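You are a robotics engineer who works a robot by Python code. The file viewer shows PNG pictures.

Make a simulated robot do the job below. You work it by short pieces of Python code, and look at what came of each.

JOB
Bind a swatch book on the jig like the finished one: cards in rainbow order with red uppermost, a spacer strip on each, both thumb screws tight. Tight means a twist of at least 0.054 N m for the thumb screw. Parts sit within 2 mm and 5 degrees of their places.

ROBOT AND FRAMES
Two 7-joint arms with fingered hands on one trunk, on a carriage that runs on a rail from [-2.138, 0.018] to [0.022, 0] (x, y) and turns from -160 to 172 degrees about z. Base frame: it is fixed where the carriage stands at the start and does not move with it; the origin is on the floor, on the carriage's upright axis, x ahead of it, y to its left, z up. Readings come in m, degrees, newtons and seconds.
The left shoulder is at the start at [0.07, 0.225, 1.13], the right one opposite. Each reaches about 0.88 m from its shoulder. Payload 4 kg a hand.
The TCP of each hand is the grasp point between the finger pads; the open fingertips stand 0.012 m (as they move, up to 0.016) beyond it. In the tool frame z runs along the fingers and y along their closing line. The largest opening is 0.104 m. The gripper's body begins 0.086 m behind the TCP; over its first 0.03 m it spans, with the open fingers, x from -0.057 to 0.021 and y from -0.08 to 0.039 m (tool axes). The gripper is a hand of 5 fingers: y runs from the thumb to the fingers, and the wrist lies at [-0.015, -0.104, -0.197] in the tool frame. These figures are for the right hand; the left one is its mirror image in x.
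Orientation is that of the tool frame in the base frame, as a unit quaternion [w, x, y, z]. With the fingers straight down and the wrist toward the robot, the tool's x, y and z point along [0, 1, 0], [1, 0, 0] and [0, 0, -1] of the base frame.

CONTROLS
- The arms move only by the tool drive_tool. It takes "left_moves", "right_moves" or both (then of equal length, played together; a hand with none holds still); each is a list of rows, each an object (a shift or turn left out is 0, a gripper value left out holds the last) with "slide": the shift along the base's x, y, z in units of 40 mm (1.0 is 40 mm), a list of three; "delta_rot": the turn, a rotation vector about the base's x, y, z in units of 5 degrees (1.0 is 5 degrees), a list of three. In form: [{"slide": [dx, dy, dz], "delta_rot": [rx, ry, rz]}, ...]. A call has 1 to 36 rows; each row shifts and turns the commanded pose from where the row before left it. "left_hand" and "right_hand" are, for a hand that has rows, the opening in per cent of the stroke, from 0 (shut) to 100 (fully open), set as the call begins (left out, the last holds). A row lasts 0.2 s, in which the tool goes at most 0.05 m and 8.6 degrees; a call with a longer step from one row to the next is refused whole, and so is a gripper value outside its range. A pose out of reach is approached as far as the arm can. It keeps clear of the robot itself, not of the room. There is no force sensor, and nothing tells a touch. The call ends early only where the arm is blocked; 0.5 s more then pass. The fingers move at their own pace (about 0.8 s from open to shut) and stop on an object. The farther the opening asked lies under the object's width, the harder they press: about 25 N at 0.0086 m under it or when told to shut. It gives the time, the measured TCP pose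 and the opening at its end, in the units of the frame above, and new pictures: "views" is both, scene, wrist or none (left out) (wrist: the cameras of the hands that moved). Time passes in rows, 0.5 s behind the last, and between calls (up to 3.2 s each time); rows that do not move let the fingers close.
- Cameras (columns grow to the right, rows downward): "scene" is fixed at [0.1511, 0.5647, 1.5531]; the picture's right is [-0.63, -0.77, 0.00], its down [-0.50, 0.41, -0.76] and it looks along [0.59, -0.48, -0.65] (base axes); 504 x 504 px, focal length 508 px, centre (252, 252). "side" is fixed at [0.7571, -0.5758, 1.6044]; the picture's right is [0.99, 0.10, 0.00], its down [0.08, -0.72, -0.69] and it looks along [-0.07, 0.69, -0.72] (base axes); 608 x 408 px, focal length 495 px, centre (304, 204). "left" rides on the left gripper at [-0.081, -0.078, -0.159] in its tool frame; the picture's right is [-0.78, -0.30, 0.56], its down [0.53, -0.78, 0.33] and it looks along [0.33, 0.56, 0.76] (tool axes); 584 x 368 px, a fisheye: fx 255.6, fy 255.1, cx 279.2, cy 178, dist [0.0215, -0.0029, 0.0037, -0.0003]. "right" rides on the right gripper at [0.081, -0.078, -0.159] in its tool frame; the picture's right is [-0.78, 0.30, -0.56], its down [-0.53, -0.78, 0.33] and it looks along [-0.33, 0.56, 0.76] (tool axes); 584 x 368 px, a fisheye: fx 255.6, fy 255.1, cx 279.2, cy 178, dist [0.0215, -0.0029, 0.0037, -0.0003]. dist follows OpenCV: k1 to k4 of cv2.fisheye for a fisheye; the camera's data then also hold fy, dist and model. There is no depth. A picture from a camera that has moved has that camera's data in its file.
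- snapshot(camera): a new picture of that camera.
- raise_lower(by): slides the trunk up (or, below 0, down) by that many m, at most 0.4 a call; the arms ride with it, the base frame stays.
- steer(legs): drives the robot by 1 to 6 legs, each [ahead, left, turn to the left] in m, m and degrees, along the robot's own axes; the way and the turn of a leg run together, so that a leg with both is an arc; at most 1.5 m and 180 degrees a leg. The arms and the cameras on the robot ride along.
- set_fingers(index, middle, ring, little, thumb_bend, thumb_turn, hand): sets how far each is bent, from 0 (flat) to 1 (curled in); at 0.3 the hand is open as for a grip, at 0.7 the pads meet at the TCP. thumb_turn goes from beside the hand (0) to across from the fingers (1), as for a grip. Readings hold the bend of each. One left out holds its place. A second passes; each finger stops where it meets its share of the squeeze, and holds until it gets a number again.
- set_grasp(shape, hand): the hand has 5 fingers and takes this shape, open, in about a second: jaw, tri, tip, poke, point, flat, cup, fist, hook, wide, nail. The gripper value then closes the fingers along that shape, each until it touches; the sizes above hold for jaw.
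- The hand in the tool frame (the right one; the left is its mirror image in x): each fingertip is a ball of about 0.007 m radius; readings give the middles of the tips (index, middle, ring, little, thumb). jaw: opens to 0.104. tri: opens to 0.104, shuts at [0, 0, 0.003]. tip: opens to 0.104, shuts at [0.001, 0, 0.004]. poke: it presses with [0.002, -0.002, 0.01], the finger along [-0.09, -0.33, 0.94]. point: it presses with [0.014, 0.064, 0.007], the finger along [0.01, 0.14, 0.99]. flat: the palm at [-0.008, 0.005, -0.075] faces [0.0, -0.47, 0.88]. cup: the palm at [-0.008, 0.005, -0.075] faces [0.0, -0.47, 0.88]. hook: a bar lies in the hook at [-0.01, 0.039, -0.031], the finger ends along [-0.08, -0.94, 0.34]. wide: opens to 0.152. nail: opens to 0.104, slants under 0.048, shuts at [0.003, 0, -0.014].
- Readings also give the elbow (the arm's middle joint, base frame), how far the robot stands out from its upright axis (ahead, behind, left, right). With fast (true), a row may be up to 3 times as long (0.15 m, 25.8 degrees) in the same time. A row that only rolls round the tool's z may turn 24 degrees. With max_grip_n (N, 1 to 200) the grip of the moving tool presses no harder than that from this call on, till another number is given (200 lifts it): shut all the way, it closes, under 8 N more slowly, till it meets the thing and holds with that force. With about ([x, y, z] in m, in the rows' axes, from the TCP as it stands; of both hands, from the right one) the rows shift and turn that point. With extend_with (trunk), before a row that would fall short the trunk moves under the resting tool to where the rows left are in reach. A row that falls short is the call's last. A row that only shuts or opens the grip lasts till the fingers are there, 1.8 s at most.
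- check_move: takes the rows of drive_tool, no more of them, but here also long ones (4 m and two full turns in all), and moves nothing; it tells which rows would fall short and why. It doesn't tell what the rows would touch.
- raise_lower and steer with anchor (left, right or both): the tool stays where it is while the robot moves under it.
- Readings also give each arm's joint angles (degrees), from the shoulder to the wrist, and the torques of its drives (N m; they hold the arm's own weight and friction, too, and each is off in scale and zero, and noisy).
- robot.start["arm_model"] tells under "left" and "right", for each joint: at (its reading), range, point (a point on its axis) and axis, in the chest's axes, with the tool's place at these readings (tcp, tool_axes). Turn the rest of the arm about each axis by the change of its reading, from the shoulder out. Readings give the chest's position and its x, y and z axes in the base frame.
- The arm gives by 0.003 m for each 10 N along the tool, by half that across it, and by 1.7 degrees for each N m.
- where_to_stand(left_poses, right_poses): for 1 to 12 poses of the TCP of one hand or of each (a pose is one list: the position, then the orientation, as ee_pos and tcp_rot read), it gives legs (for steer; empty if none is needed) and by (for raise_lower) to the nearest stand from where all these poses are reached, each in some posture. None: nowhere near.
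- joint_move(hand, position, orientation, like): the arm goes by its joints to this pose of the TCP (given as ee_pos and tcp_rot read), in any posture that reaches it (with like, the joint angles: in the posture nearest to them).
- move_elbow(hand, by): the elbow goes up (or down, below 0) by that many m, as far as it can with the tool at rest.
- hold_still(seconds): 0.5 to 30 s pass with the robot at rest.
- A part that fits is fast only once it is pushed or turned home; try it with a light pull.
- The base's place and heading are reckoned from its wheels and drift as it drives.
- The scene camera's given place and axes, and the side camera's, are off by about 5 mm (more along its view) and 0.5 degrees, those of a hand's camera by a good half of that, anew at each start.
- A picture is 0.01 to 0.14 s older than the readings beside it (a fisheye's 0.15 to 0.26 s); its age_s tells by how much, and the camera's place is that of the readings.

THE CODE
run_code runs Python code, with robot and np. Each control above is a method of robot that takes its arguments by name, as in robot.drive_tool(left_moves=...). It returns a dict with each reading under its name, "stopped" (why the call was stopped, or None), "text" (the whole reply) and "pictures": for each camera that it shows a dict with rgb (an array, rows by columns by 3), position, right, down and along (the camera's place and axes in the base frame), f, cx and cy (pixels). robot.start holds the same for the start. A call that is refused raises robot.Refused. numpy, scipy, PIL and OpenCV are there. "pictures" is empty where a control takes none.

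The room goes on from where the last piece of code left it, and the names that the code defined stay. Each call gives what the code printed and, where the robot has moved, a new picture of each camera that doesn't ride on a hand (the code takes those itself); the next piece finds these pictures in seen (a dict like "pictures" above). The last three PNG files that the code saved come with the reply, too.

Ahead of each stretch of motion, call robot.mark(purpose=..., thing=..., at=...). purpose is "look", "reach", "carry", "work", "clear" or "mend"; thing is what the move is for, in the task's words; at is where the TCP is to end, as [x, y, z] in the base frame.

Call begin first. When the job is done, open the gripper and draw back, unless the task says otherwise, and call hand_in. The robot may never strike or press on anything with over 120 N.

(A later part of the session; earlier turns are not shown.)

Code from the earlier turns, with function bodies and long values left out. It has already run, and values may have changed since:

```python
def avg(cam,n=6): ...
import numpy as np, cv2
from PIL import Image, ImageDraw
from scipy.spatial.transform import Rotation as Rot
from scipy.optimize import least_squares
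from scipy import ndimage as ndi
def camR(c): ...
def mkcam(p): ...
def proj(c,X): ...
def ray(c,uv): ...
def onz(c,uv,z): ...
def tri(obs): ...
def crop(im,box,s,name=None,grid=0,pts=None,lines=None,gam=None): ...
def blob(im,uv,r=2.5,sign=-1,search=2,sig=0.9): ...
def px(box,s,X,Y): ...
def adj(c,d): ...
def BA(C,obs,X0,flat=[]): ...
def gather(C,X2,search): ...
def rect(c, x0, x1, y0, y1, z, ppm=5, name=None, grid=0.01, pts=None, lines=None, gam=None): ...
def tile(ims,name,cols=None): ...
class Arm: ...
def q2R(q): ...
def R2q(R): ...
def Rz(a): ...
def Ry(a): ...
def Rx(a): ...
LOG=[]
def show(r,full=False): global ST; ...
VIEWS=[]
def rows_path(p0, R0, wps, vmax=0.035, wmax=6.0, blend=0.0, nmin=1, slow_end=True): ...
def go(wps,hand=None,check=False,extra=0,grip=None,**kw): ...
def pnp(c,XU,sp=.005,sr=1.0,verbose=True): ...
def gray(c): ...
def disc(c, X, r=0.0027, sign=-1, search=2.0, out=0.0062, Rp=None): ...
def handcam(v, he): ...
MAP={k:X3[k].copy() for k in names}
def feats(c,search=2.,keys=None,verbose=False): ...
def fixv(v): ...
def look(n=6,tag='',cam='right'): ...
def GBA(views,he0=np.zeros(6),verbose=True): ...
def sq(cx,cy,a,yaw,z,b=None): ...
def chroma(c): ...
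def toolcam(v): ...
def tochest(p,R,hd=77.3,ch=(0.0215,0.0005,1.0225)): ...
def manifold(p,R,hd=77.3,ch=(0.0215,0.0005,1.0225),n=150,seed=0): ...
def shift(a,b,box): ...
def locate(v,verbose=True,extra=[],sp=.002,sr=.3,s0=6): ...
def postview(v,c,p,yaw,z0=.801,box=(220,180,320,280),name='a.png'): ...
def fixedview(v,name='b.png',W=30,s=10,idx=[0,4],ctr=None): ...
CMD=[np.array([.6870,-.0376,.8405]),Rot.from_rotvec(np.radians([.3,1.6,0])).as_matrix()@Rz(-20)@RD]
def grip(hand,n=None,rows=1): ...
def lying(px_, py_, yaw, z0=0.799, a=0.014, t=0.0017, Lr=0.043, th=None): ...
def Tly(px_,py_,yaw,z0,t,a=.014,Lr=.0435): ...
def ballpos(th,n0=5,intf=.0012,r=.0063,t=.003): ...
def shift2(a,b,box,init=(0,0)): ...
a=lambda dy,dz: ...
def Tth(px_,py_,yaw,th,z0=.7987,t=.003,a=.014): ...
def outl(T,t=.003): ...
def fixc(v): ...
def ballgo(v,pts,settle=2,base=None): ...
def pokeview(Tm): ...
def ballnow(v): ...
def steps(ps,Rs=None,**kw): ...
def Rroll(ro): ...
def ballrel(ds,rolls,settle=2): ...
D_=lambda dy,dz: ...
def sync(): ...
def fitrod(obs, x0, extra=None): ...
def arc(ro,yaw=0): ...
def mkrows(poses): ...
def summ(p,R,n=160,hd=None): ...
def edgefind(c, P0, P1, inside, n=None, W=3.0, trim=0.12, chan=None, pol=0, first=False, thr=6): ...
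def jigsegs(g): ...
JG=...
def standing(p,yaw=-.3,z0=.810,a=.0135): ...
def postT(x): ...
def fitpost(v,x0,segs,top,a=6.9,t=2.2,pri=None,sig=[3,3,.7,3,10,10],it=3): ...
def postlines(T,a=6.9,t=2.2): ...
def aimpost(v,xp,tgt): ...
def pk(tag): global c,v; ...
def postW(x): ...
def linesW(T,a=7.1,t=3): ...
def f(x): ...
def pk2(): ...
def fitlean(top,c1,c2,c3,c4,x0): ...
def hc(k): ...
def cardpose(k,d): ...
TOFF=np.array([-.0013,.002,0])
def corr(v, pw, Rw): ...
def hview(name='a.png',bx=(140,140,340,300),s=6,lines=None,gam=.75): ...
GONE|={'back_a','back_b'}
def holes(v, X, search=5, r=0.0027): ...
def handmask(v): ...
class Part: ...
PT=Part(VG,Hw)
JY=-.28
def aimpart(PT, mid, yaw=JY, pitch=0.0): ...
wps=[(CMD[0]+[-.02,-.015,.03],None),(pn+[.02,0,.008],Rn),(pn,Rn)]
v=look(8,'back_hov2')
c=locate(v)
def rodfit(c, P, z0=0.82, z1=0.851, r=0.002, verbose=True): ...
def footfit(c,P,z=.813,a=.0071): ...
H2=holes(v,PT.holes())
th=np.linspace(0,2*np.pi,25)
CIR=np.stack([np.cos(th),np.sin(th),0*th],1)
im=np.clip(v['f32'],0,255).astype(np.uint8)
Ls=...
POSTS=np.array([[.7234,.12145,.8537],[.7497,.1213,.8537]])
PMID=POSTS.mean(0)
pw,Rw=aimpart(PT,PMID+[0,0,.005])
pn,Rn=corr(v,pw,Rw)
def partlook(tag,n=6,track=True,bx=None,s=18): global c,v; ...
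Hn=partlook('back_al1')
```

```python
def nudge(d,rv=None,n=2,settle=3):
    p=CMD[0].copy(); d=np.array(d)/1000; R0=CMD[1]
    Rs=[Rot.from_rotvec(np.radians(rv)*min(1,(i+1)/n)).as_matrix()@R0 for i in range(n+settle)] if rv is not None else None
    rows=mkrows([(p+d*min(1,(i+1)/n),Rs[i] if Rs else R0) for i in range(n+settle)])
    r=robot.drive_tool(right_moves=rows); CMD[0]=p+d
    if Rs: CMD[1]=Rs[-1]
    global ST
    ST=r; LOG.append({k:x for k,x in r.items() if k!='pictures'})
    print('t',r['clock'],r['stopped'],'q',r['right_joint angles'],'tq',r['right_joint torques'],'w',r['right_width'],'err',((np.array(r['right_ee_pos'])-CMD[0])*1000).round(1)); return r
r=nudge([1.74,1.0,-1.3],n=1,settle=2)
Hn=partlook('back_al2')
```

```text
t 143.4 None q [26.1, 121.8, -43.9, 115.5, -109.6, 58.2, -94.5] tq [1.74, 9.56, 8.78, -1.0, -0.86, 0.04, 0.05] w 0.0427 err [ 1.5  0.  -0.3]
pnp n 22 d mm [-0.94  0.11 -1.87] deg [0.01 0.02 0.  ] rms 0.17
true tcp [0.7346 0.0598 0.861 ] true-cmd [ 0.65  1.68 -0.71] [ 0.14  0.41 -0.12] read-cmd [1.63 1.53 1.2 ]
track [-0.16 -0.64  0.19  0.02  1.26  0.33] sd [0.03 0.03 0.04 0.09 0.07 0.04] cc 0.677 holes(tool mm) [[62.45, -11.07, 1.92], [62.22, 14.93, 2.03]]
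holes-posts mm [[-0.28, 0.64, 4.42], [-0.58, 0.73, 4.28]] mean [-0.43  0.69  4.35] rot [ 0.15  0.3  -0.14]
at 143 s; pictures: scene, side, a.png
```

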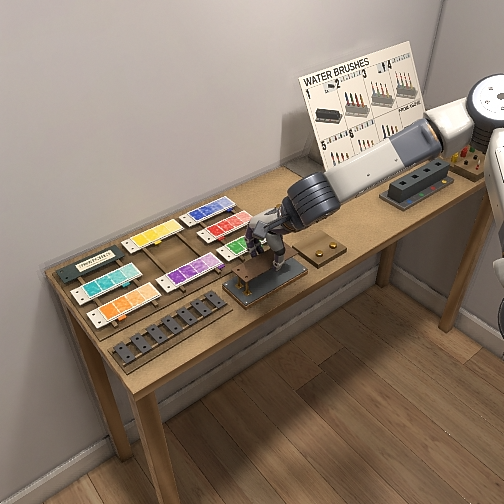

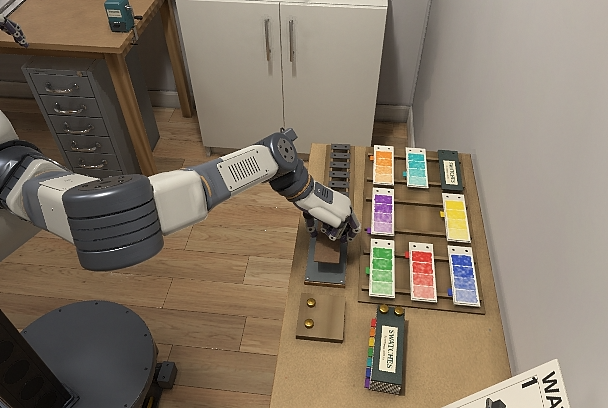

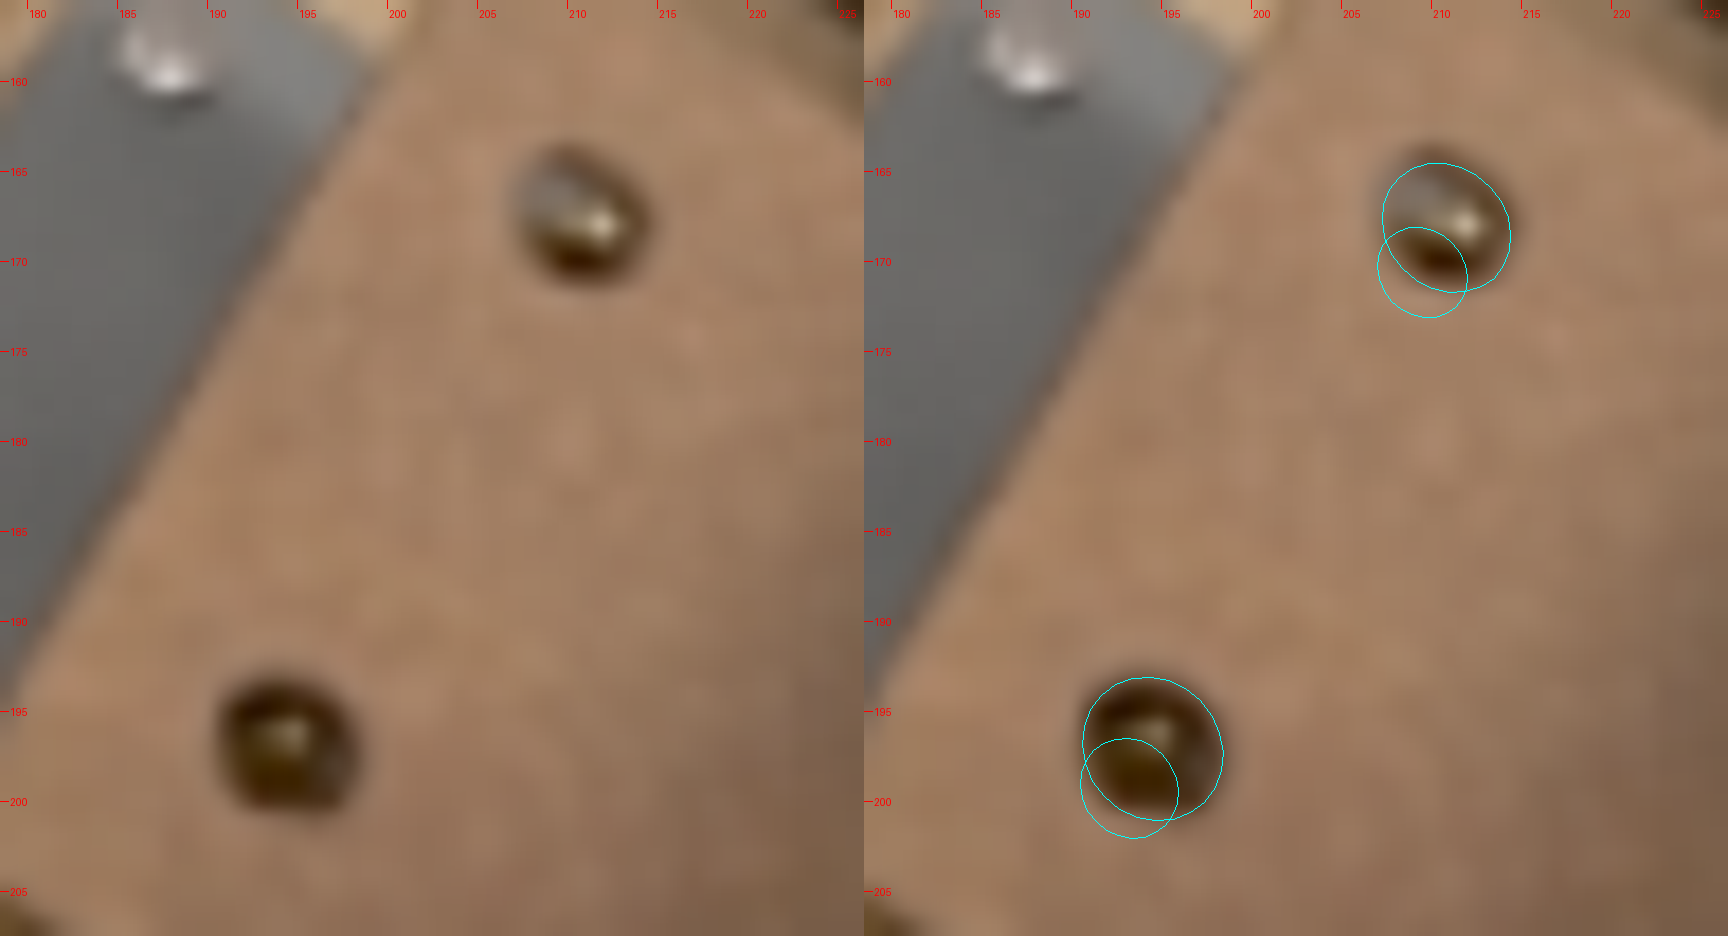

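```python
p=CMD[0]+[.0004,-.0005,0]
r=steps([p+[0,0,-z] for z in (.001,.0025,.004,.006,.006,.006)])
Hn=partlook('back_in1')
```

```text
t 144.7 stopped None tcp [0.7357, 0.0576, 0.8568] rotv [-0.89 -0.08  0.24] w 0.0427 tri
  q [25.9, 121.4, -44.5, 115.5, -110.5, 57.7, -93.8] elbow [0.4951, -0.2188, 1.179] chest [0.0207, 0.0008, 1.0228] base [0.0236, 0.0014, 64.3]
  bend [0.54, 0.54, 1.0, 1.0, 0.54, 1.0] tips [[0.0083, 0.0283, 0.0039], [-0.0085, 0.0282, 0.0041], [-0.0248, -0.0048, -0.066], [-0.0384, -0.0058, -0.0713], [-0.0002, -0.0294, 0.0029]]
  tq [1.85, 9.55, 9.1, -0.99, -0.82, 0.12, -0.07]
err [1.3 0.  1.1]
pnp n 20 d mm [ 0.13  0.15 -1.16] deg [ 0.01  0.04 -0.1 ] rms 0.1
true tcp [0.7354 0.0591 0.855 ] true-cmd [ 1.05  1.49 -0.62] [ 0.15  0.41 -0.16] read-cmd [1.18 1.46 0.61]
track [-0.13 -0.64  0.2   0.02  1.29  0.33] sd [0.03 0.03 0.04 0.08 0.05 0.03] cc 0.674 holes(tool mm) [[62.47, -11.07, 1.89], [62.24, 14.93, 2.0]]
holes-posts mm [[0.56, -0.01, -1.45], [0.26, 0.06, -1.59]] mean [ 0.41  0.03 -1.52] rot [ 0.19  0.31 -0.17]
at 145 s; pictures: scene, side, a.png
```

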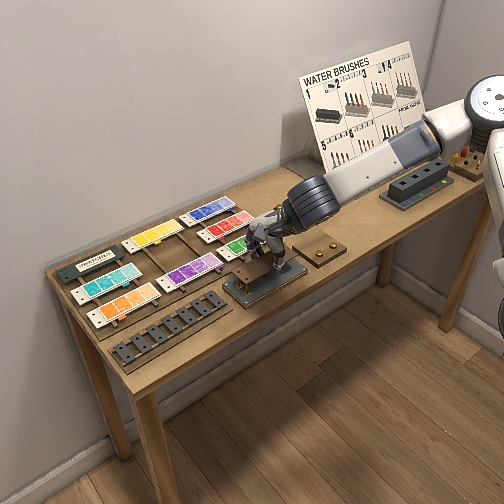

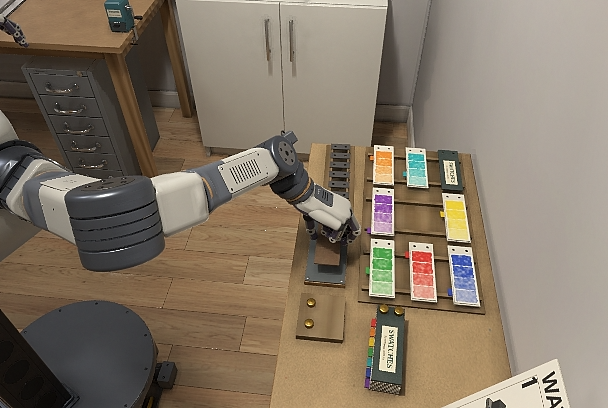

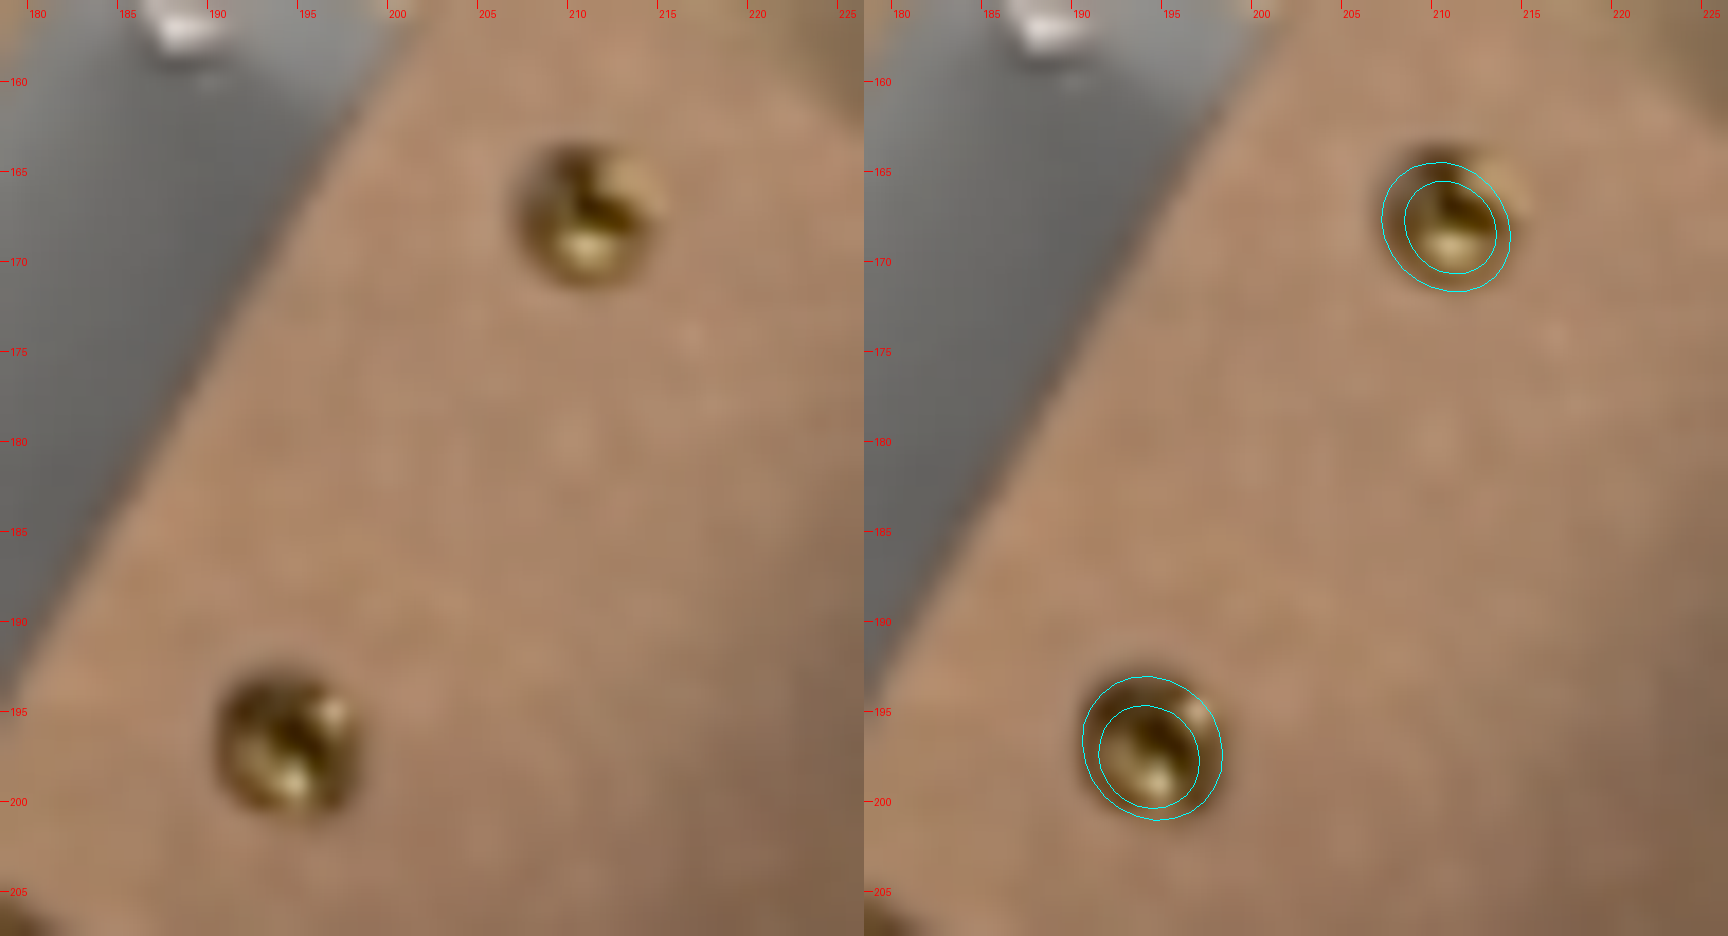

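```python
p=CMD[0]+[-.0003,0,0]
r=steps([p+[0,0,-z] for z in (.004,.011,.018,.024,.028,.030,.030,.030)])
Hn=partlook('back_in2',bx=(176,130,246,210),s=12)
```

```text
t 146.4 stopped None tcp [0.7344, 0.0587, 0.8268] rotv [-0.89 -0.08  0.24] w 0.0429 tri
  q [24.6, 118.9, -47.1, 115.8, -115.3, 56.2, -89.9] elbow [0.5063, -0.2127, 1.1665] chest [0.0204, 0.0007, 1.0229] base [0.0236, 0.0014, 64.3]
  bend [0.54, 0.54, 1.0, 1.0, 0.55, 1.0] tips [[0.0083, 0.0283, 0.0039], [-0.0086, 0.0284, 0.0039], [-0.0248, -0.0048, -0.066], [-0.0384, -0.0058, -0.0713], [-0.0011, -0.0298, 0.0029]]
  tq [1.0, 8.77, 7.82, -0.43, -0.39, 0.17, -0.09]
err [0.3 1.1 1.1]
pnp n 19 d mm [ 0.58  0.68 -1.55] deg [ 0.04  0.03 -0.02] rms 0.18
true tcp [0.7351 0.0595 0.8258] true-cmd [1.07 1.91 0.18] [ 0.14  0.35 -0.16] read-cmd [0.59 1.14 1.83]
track [-0.51 -0.77 -0.04 -0.99  1.37 -0.22] sd [0.05 0.05 0.09 0.12 0.12 0.06] cc 0.237 holes(tool mm) [[61.99, -11.83, 1.76], [62.01, 14.16, 1.4]]
holes-posts mm [[-0.49, -0.07, -30.53], [-0.79, 0.25, -30.19]] mean [ -0.64   0.09 -30.36] rot [ 0.27 -0.75  0.39]
at 146 s; pictures: scene, side, a.png
```

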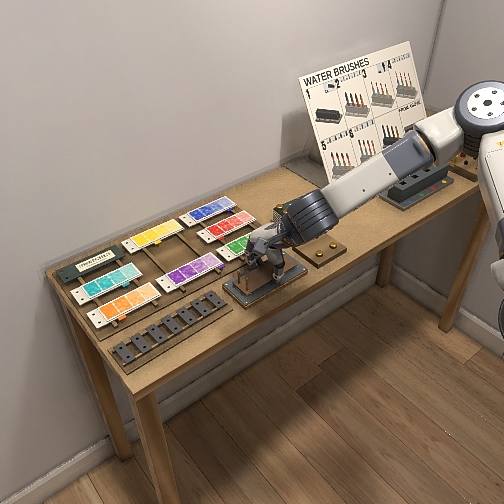

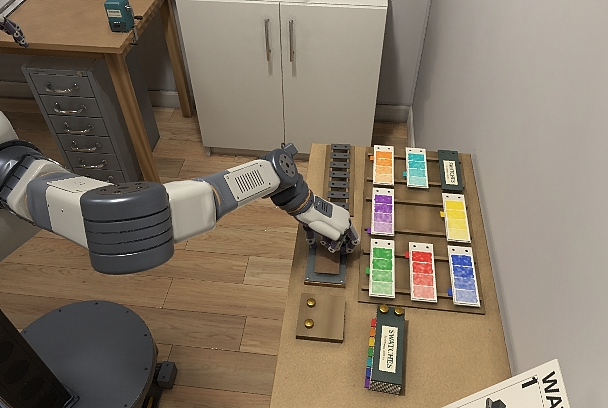

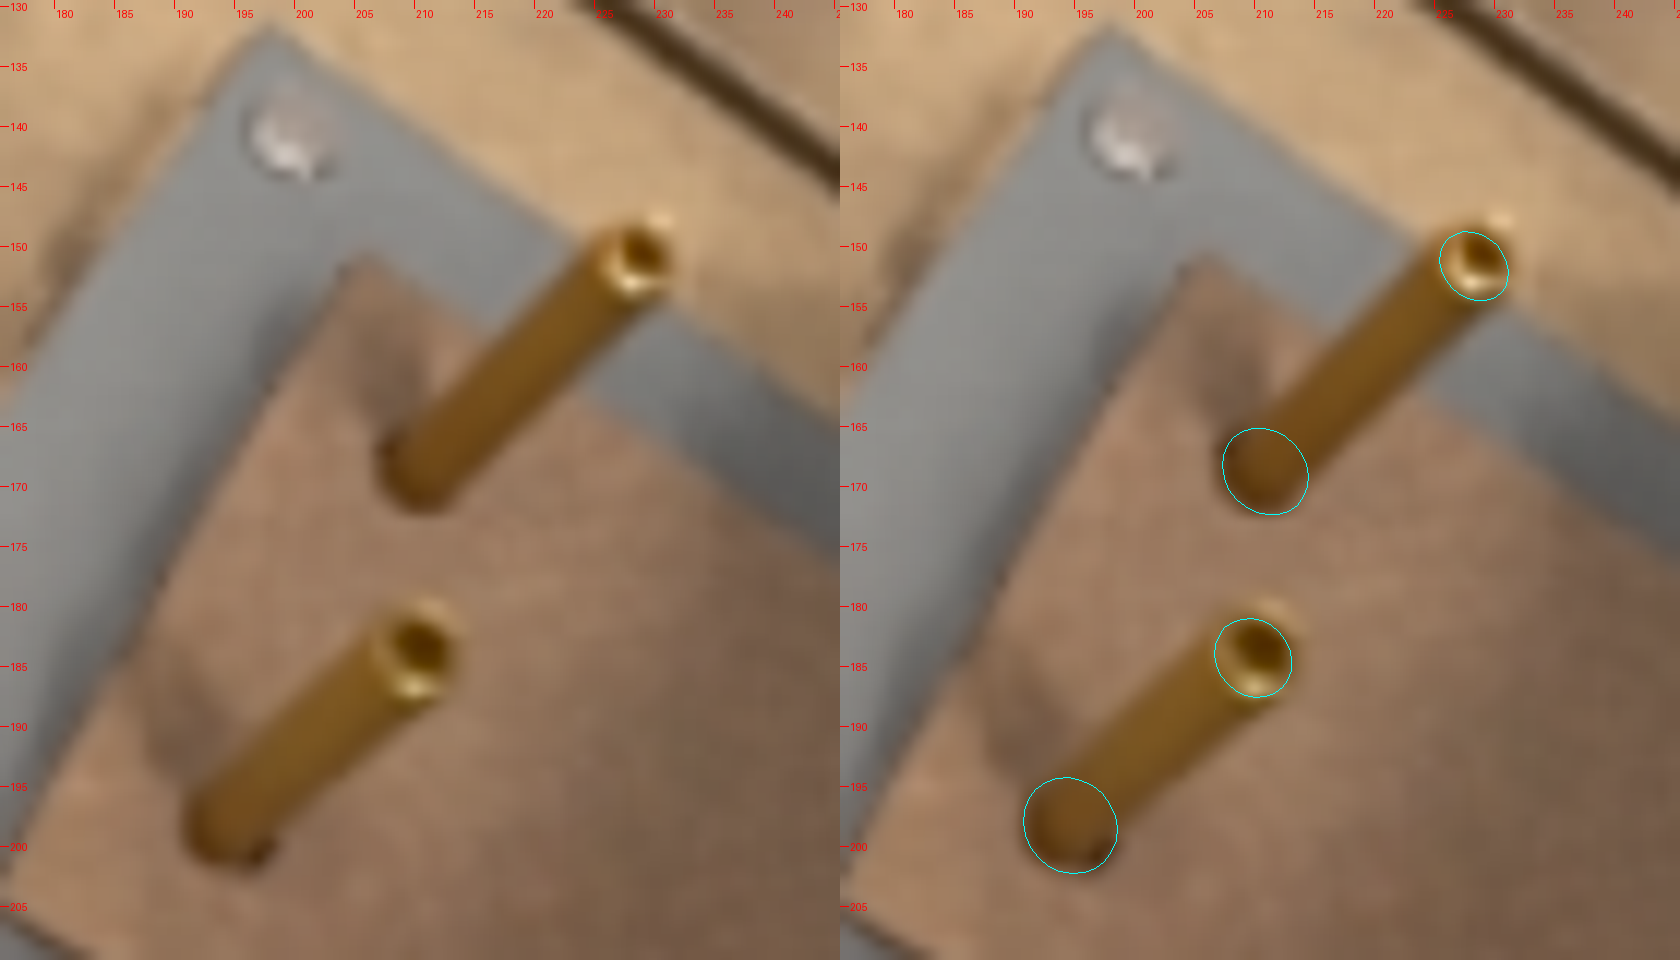

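```python
robot.mark(purpose='clear',thing='back cover',at=[0.735,0.059,0.868])
p=CMD[0].copy()
r=steps([p+[0,0,.0008]]*3,right_hand=56.)
v=look(6,'back_rel'); c=locate(v)
def stackview(z,name='a.png',ppm=6):
    cc=dict(c); cc['rgb']=np.clip(v['f32'],0,255).astype(np.uint8)
    O=PMID[:2]; Rj=Rz(JY)[:2,:2]; box=np.array([[-24,10],[24,10],[24,-130],[-24,-130],[-24,10]])/1000@Rj.T+O
    return rect(cc,.695,.78,-.02,.15,z,ppm=ppm,lines=[box],gam=.75,name=name)
stackview(.8155)
```

```text
t 147.9 stopped None tcp [0.7344, 0.0587, 0.8268] rotv [-0.89 -0.08  0.24] w 0.0583 tri
  q [24.7, 118.9, -47.1, 115.8, -115.4, 56.2, -89.8] elbow [0.5063, -0.2127, 1.1665] chest [0.0207, 0.0008, 1.0228] base [0.0236, 0.0014, 64.3]
  bend [0.47, 0.48, 0.95, 0.96, 0.48, 1.0] tips [[0.0075, 0.036, 0.004], [-0.0095, 0.0365, 0.0039], [-0.0257, -0.007, -0.0558], [-0.0368, -0.0078, -0.0615], [0.0004, -0.0373, 0.0031]]
  tq [2.05, 9.01, 9.09, -0.52, -0.81, 0.13, -0.05]
err [0.3 1.1 0.3]
pnp n 18 d mm [ 0.63  0.8  -1.53] deg [ 0.04  0.08 -0.04] rms 0.14
true tcp [0.735  0.0595 0.8258] true-cmd [ 0.95  1.94 -0.69] [ 0.11  0.38 -0.16] read-cmd [0.59 1.07 1.01]
at 148 s; pictures: scene, side, a.png
```

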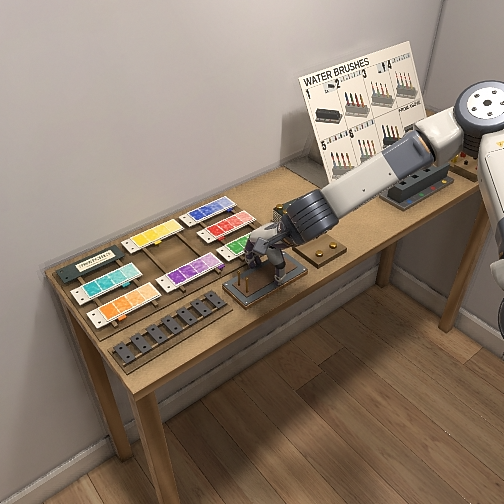

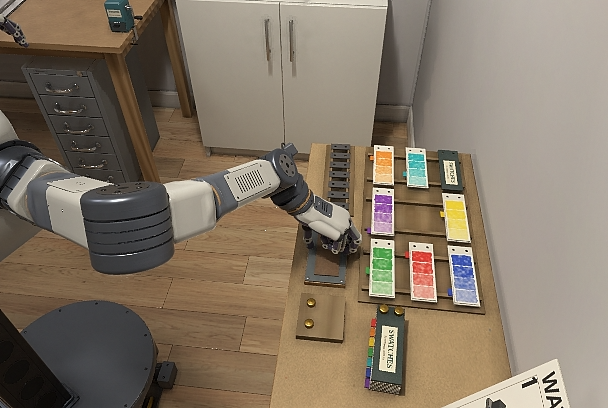

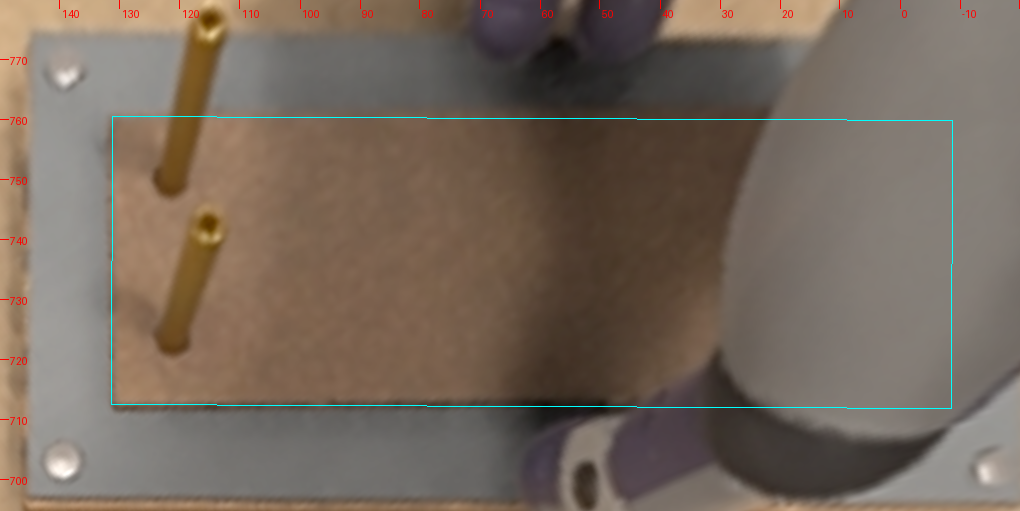

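```python
def stackedges(c,z,ys=(.005,-.095),sides=(1,-1),W=3.,chan=None,pol=0,zn=None):
    O=PMID[:2]; Rj=Rz(JY)[:2,:2]; res=[]
    for s in sides:
        zz=z if (s==1 or zn is None) else zn
        P0=np.r_[Rj@[s*.024,ys[0]]+O,zz]; P1=np.r_[Rj@[s*.024,ys[1]]+O,zz]
        E=edgefind(c,P0,P1,np.r_[Rj@[0,np.mean(ys)]+O,zz],n=30,W=W,trim=0,thr=3,chan=chan,pol=pol)
        Q=np.array([(onz(c,u,zz)[:2]-O)@Rj*1000 for t,u,nn,m in E])
        o=least_squares(lambda x:x[0]+x[1]*Q[:,1]-Q[:,0],[s*24,0],loss='cauchy',f_scale=.15)
        res.append((o.x[0],-np.degrees(o.x[1]))); print('side',s,'at holes %.2f'%o.x[0],'yaw %.2f'%(-np.degrees(o.x[1])),'mid %.2f'%(o.x[0]-60*o.x[1]),'mad %.2f'%np.median(np.abs(o.fun)),len(Q))
    return res
stackedges(c,.8155,sides=(1,),chan=(1,0,-1),pol=-1); stackedges(c,.8155,ys=(.005,-.05),sides=(-1,),chan=(1,0,-1),pol=-1,zn=.813)
sd=look(6,cam='side'); 
cc=dict(sd)
O=PMID[:2]; Rj=Rz(JY)[:2,:2]; box=np.array([[-24,10],[24,10],[24,-130],[-24,-130],[-24,10]])/1000@Rj.T+O
rect(cc,.69,.785,-.03,.15,.8155,ppm=6,lines=[box],gam=.75,name='a.png')
print(JG)
```

```text
side 1 at holes 24.41 yaw 0.98 mid 25.44 mad 0.07 29
side -1 at holes -23.42 yaw 0.87 mid -22.50 mad 0.03 30
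[ 0.73733019  0.12173899 -0.33943236  0.81296715  0.014948    0.078
  0.024      -0.145       0.        ]
at 148 s; pictures: a.png
```

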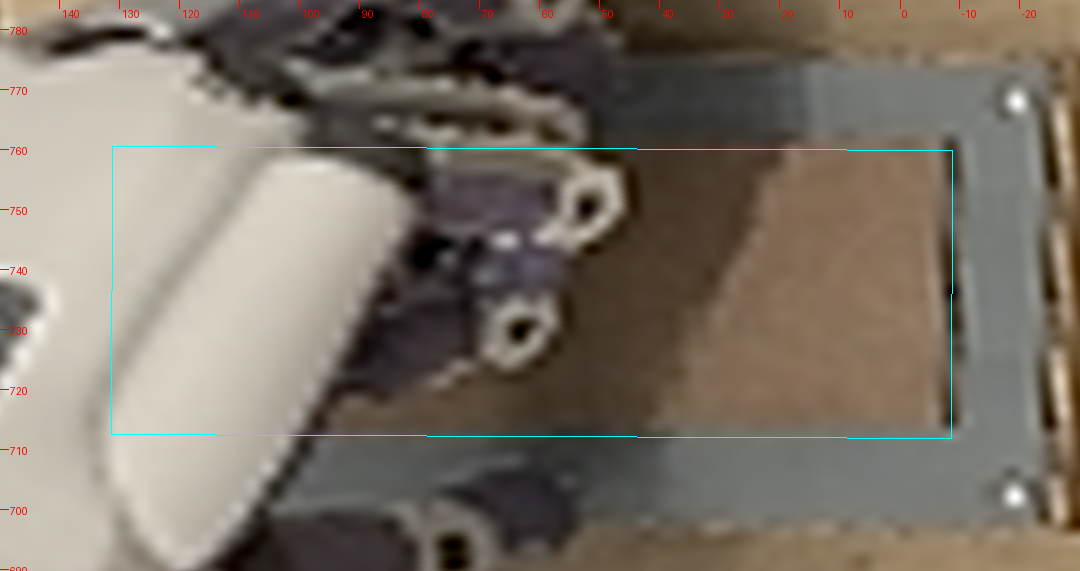

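```python
robot.mark(purpose='work',thing='back cover',at=[0.735,0.059,0.825])
p=CMD[0]+[-.0003,0,-.0005]
r=steps([p]*3,right_hand=41.,max_grip_n=3)
v=look(6,'back_sq'); c=locate(v)
stackedges(c,.8155,sides=(1,),ys=(.005,-.04),chan=(1,0,-1),pol=-1); stackedges(c,.8155,ys=(.005,-.05),sides=(-1,),chan=(1,0,-1),pol=-1,zn=.813)
stackview(.8155)
```

```text
t 149.3 stopped None tcp [0.7347, 0.0587, 0.827] rotv [-1.05  0.08  0.49] w 0.0401 tri
  q [24.7, 119.0, -47.2, 116.0, -115.3, 56.1, -89.8] elbow [0.5087, -0.2122, 1.1685] chest [0.0202, 0.0008, 1.0228] base [0.0236, 0.0014, 64.3]
  bend [0.54, 0.55, 0.98, 0.99, 0.55, 1.0] tips [[0.0088, 0.0271, 0.004], [-0.0095, 0.0277, 0.0039], [-0.0254, -0.005, -0.0608], [-0.0359, -0.0059, -0.0661], [-0.0003, -0.0286, 0.003]]
  tq [1.03, 9.08, 7.79, -0.99, -0.73, 0.19, -0.1]
err [0.9 1.1 1. ]
pnp n 19 d mm [-0.23 -0.02 -0.92] deg [0.11 0.1  0.03] rms 0.15
true tcp [0.7337 0.0591 0.8261] true-cmd [-0.07  1.53  0.14] [ 0.14  0.49 -0.13] read-cmd [0.4  1.2  1.36]
side 1 at holes 24.12 yaw -0.11 mid 24.00 mad 0.04 27
side -1 at holes -23.69 yaw -0.15 mid -23.85 mad 0.05 30
at 149 s; pictures: scene, side, a.png
```

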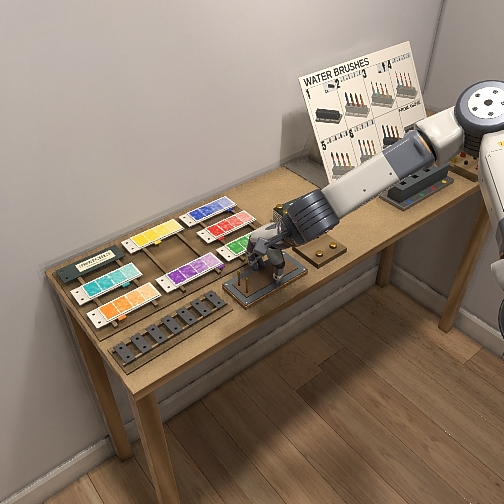

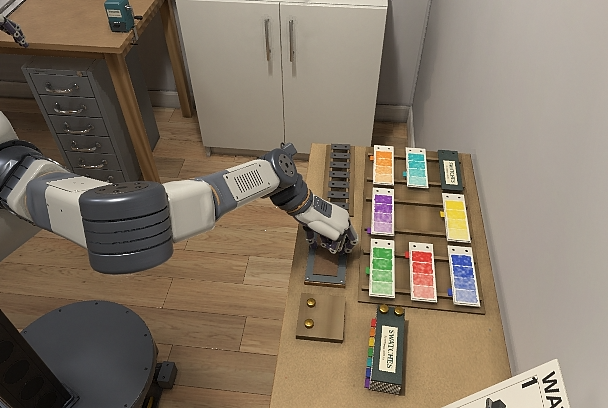

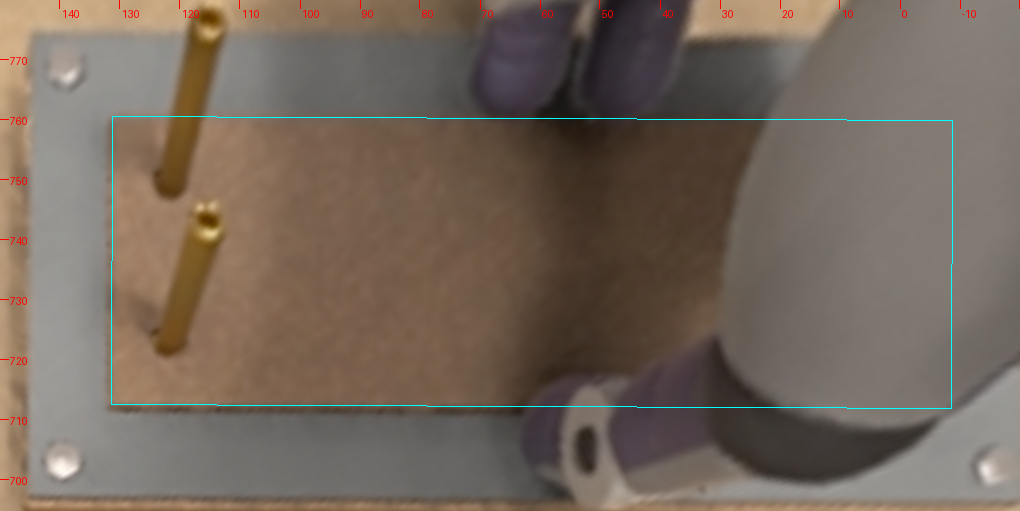

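```python
pg,Rg=cardpose('purple',.062); print(pg)
robot.mark(purpose='clear',thing='back cover',at=[0.735,0.059,0.868])
r=steps([CMD[0]+[0,0,.0005]],right_hand=56.)
robot.mark(purpose='reach',thing='purple card',at=[float(pg[0]),float(pg[1]),0.82])
EO=np.array([.0013,.002,-.001])
pw=np.r_[pg[:2],.820]-Rg@(TOFF*[0,1,0]); pn=pw-EO; Rn=Rot.from_rotvec(np.radians([-.3,0,.1])).as_matrix()@Rg
wps=[(CMD[0]+[.003,0,.05],None),(pn+[0,0,.052],Rn),(pn,Rn)]
r=go(wps,vmax=.028,blend=[.022,.028],extra=2)
v=look(6,'purple_down'); c=locate(v); hview()
```

```text
[0.84830235 0.17486086 0.81583544]
t 150.6 stopped None tcp [0.735, 0.0586, 0.8266] rotv [-1.05 -0.08  0.49] w 0.0587 tri
  q [24.7, 119.1, -47.2, 116.1, -115.4, 56.2, -89.7] elbow [0.5087, -0.2122, 1.1685] chest [0.0207, 0.0008, 1.0228] base [0.0236, 0.0014, 64.3]
  bend [0.48, 0.48, 0.95, 0.97, 0.47, 1.0] tips [[0.009, 0.0356, 0.0042], [-0.0089, 0.0359, 0.0036], [-0.025, -0.0068, -0.0554], [-0.0369, -0.0075, -0.0624], [0.0006, -0.038, 0.0032]]
  tq [2.2, 9.68, 8.98, -0.12, -0.8, 0.24, -0.02]
err [1.2 1.  0.1]
t 153.4 stopped None tcp [0.846, 0.1741, 0.8213] rotv [-0.49 -0.32 -0.97] w 0.0583 tri
  q [-33.4, 111.6, 11.2, 82.0, -106.9, 57.4, -100.5] elbow [0.5768, -0.0923, 1.1205] chest [0.0217, 0.0003, 1.0253] base [0.0236, 0.0014, 64.3]
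  bend [0.48, 0.48, 0.95, 0.96, 0.47, 1.0] tips [[0.009, 0.0356, 0.0042], [-0.0089, 0.0359, 0.0036], [-0.025, -0.0068, -0.0554], [-0.0363, -0.0081, -0.062], [-0.0002, -0.0376, 0.0028]]
  tq [10.18, 8.62, 8.76, -0.72, -0.84, 0.16, -0.01]
  rows 13 err mm [1.  1.2 0.3] deg [-0.19 -0.32 -0.17]
pnp n 13 d mm [ 0.92  2.2  -2.85] deg [-0.05  0.01 -0.03] rms 0.32
true tcp [0.8465 0.1757 0.8194] true-cmd [ 1.45  2.76 -1.56] [ 0.05 -0.09 -0.12] read-cmd [0.61 0.74 1.23]
tips [[0.8842, 0.1827, 0.8153], [0.8842, 0.1648, 0.8159], [0.8108, 0.1747, 0.8166]]
at 153 s; pictures: scene, side, a.png
```

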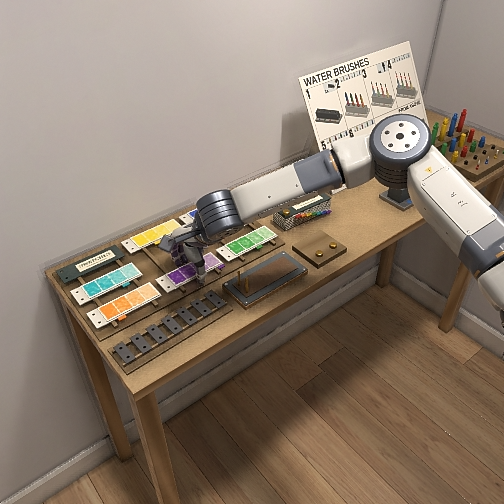

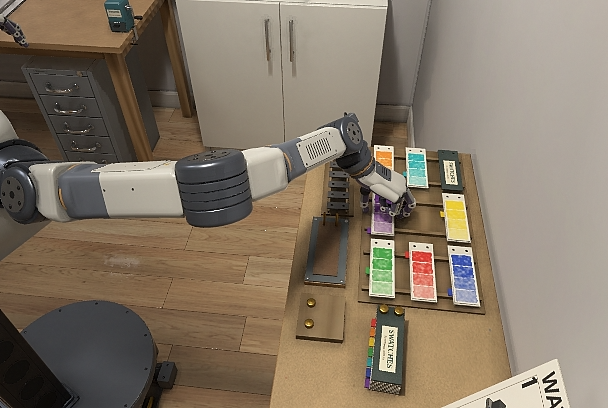

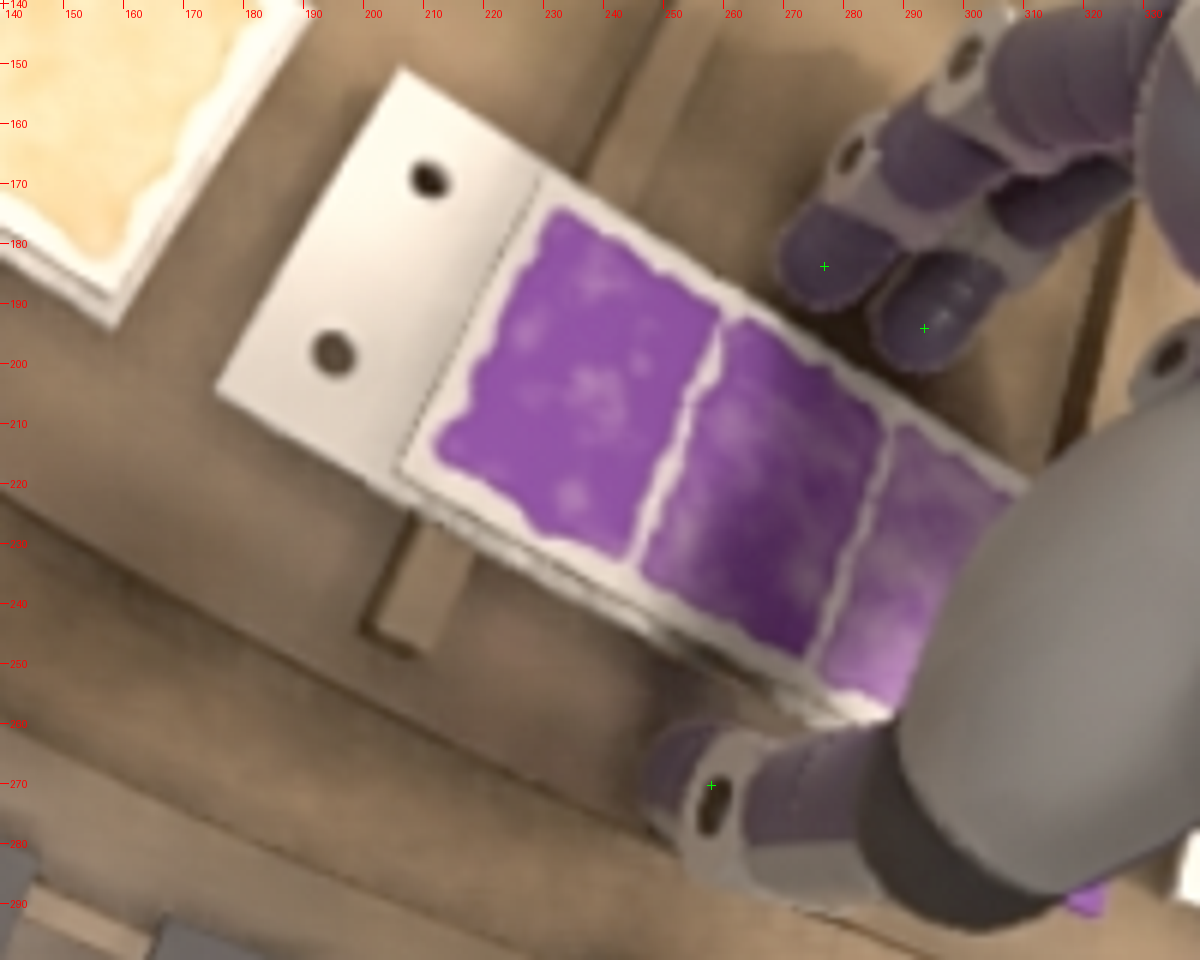

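```python
vA=[x for x in VIEWS if x['tag']=='back_hover'][-1]; vB=[x for x in VIEWS if x['tag']=='back_hov2'][-1]
pm=hc('purple'); xs,ys=np.meshgrid(np.arange(-20,20.1,.7),np.arange(-120,-19,.7))
for z in np.arange(.816,.8211,.0005):
    P=np.stack([xs/1e3,ys/1e3,0*xs],-1)@Rz(-.9).T+[pm[0],pm[1],z]; S=[]
    for vv in (vA,vB):
        u=proj(vv['pnp'],P).astype(np.float32); g=cv2.remap(np.log(vv['f32'][...,1]+8),u[...,0],u[...,1],cv2.INTER_CUBIC); S.append(ndi.gaussian_filter(g,1.5)-ndi.gaussian_filter(g,5))
    print(round(z,4),np.corrcoef(S[0].ravel(),S[1].ravel())[0,1].round(3),end='; ')
print()
v=look(6,'purple_down'); c=locate(v)
Hw=np.array([MAP['purple_a'],MAP['purple_b']]); print([ (onz(c,v['obs']['purple_'+s]['uv'],.8158)-MAP['purple_'+s]).round(5) for s in 'ab'])
```

```text
0.816 0.378; 0.8165 0.578; 0.817 0.751; 0.8175 0.882; 0.818 0.96; 0.8185 0.982; 0.819 0.951; 0.8195 0.87; 0.82 0.743; 0.8205 0.569; 0.821 0.352; 
pnp n 13 d mm [ 0.91  2.2  -2.84] deg [-0.05  0.01 -0.03] rms 0.32
true tcp [0.8464 0.1757 0.8194] true-cmd [ 1.45  2.76 -1.56] [ 0.05 -0.09 -0.12] read-cmd [0.61 0.74 1.23]
[array([-0.00008,  0.0001 , -0.00002]), array([-0.0001 ,  0.00014, -0.00005])]
at 153 s; pictures: none, as the robot has not moved
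```

```python
def resid(v): print({k:(d['uv']-proj(v['pnp'],MAP[k])).round(2).tolist() for k,d in v['obs'].items()})
resid(v)
ZS=.0026
PT=Part(v,Hw,'card',ZS); print(len(PT.P),(PT.holes()*1000).round(2))
GONE|={'purple_a','purple_b'}
p=CMD[0]+[.0005,0,-.0005]
r=steps([p]*4,right_hand=38.,max_grip_n=10)
v=look(6,'purple_grip'); c=locate(v); PT.track(v); hview()
```

```text
{'orange_a': [0.25, -0.01], 'orange_b': [0.18, -0.02], 'teal_a': [0.16, 0.06], 'teal_b': [0.06, -0.02], 'purple_a': [-0.18, 0.03], 'purple_b': [-0.23, 0.03], 'yellow_a': [-0.08, -0.22], 'yellow_b': [-0.03, -0.2], 'green_a': [-0.13, -0.11], 'sp4_b': [0.02, -0.03], 'sp3_a': [-0.08, 0.27], 'sp0_b': [0.15, 0.33], 'j1': [0.65, -1.29]}
5483 [[ 61.28 -11.16   3.32]
 [ 61.22  14.84   3.36]]
t 155.4 stopped None tcp [0.845, 0.1745, 0.8232] rotv [-0.49 -0.32 -0.97] w 0.0428 tri
  q [-33.7, 111.8, 11.4, 81.7, -106.7, 57.3, -100.6] elbow [0.5779, -0.0901, 1.1201] chest [0.0216, 0.0003, 1.0253] base [0.0236, 0.0014, 64.3]
  bend [0.54, 0.54, 1.0, 1.0, 0.54, 1.0] tips [[0.0089, 0.0279, 0.004], [-0.008, 0.0282, 0.0027], [-0.0249, -0.0064, -0.0647], [-0.0369, -0.0054, -0.0704], [-0.0002, -0.0304, 0.0026]]
  tq [9.23, 8.83, 8.46, 0.14, -0.48, 0.15, -0.11]
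err [-0.5  1.6  2.7]
pnp n 11 d mm [-0.65  1.5  -2.17] deg [ 0.01 -0.05 -0.02] rms 0.29
true tcp [0.847  0.1762 0.8208] true-cmd [1.45 3.3  0.27] [ 0.04 -0.13 -0.15] read-cmd [1.99 1.79 2.41]
track [-0.   -0.86  0.95  0.25  0.09  0.1 ] sd [0.01 0.02 0.02 0.04 0.03 0.02] cc 0.990 holes(tool mm) [[61.3, -11.91, 4.13], [61.19, 14.09, 4.28]]
tips [[0.877, 0.1833, 0.8168], [0.877, 0.1664, 0.8182], [0.8185, 0.1751, 0.8181]]
at 155 s; pictures: scene, side, a.png
```

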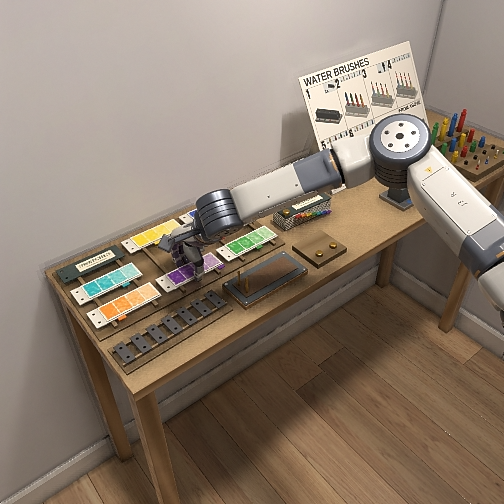

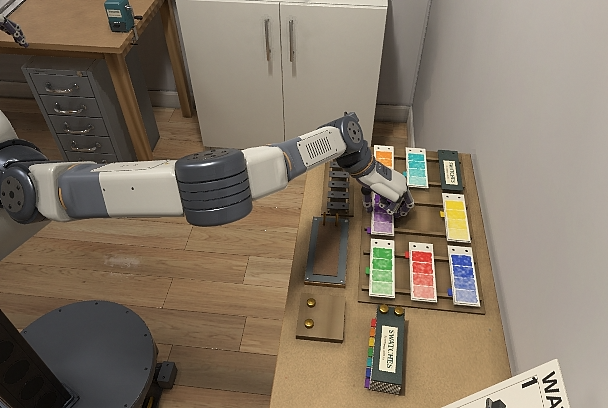

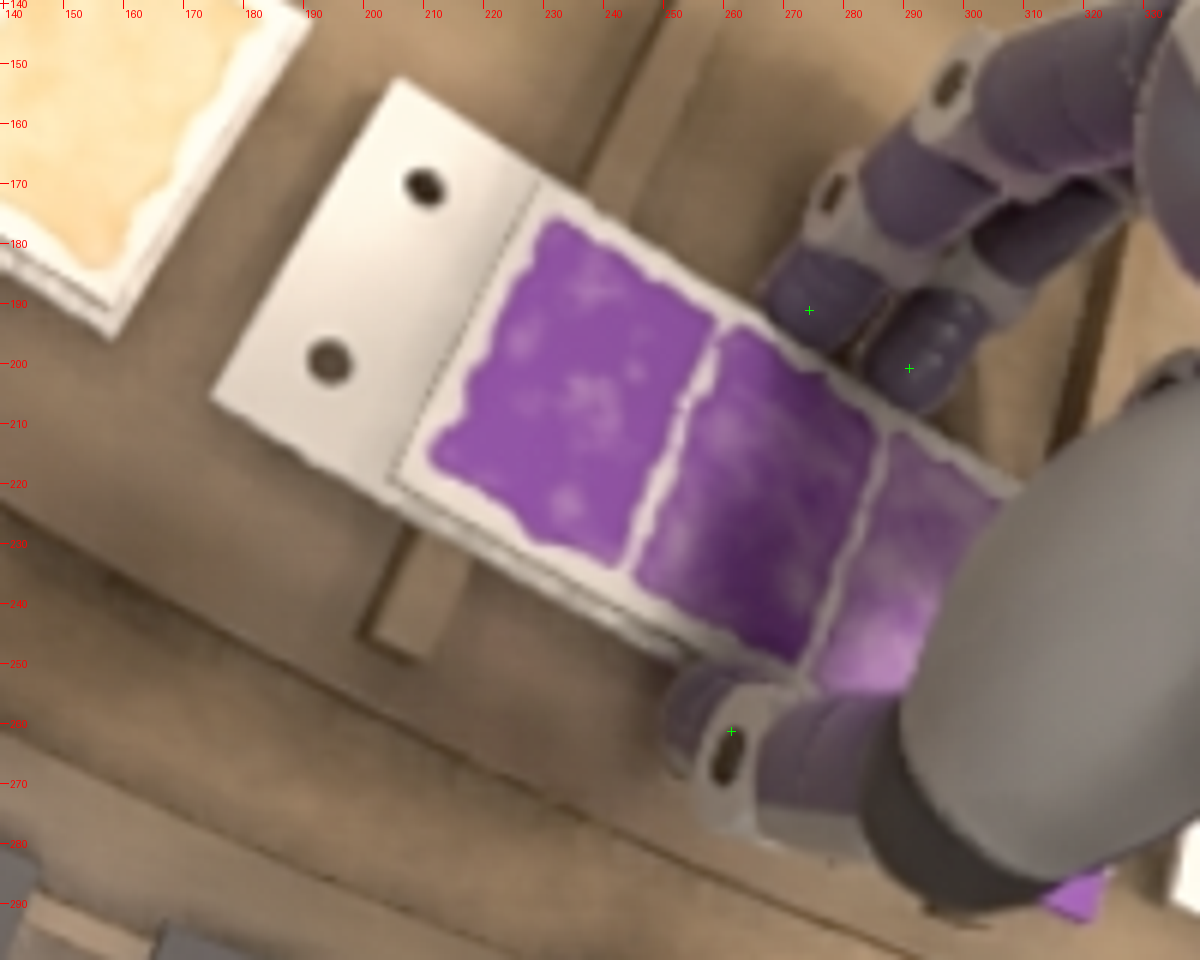

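```python
robot.mark(purpose='carry',thing='purple card',at=[0.735,0.06,0.827])
p=CMD[0].copy()
r=steps([p+[0,0,z] for z in (.003,.008,.015,.02,.02,.02)])
v=look(6,'purple_lift'); c=locate(v); PT.track(v); hview()
```

```text
t 157.1 stopped None tcp [0.8467, 0.1734, 0.8398] rotv [-0.49 -0.32 -0.97] w 0.0396 tri
  q [-30.6, 111.8, 10.8, 81.9, -105.8, 59.3, -102.4] elbow [0.5736, -0.0996, 1.1248] chest [0.0218, 0.0004, 1.0253] base [0.0236, 0.0014, 64.3]
  bend [0.55, 0.55, 0.95, 0.96, 0.54, 1.0] tips [[0.0072, 0.0254, 0.0036], [-0.0086, 0.0268, 0.0038], [-0.025, -0.0078, -0.0562], [-0.0353, -0.0077, -0.0622], [0.0, -0.0274, 0.0024]]
  tq [9.05, 10.06, 9.19, -1.28, -0.8, 0.04, -0.11]
err [ 1.2  0.5 -0.7]
pnp n 12 d mm [ 1.11  1.48 -3.01] deg [ 0.13 -0.13 -0.02] rms 0.27
true tcp [0.8467 0.1751 0.8381] true-cmd [ 1.17  2.18 -2.39] [ 0.09 -0.17 -0.12] read-cmd [-0.26  0.36  0.65]
track [ 0.24 -1.39  1.51  0.12  0.13 -0.19] sd [0.03 0.03 0.05 0.06 0.05 0.04] cc 0.081 holes(tool mm) [[61.48, -12.76, 4.67], [61.51, 13.24, 4.77]]
tips [[0.8742, 0.1805, 0.8346], [0.8753, 0.1647, 0.8344], [0.8213, 0.1742, 0.8356]]
at 157 s; pictures: scene, side, a.png
```

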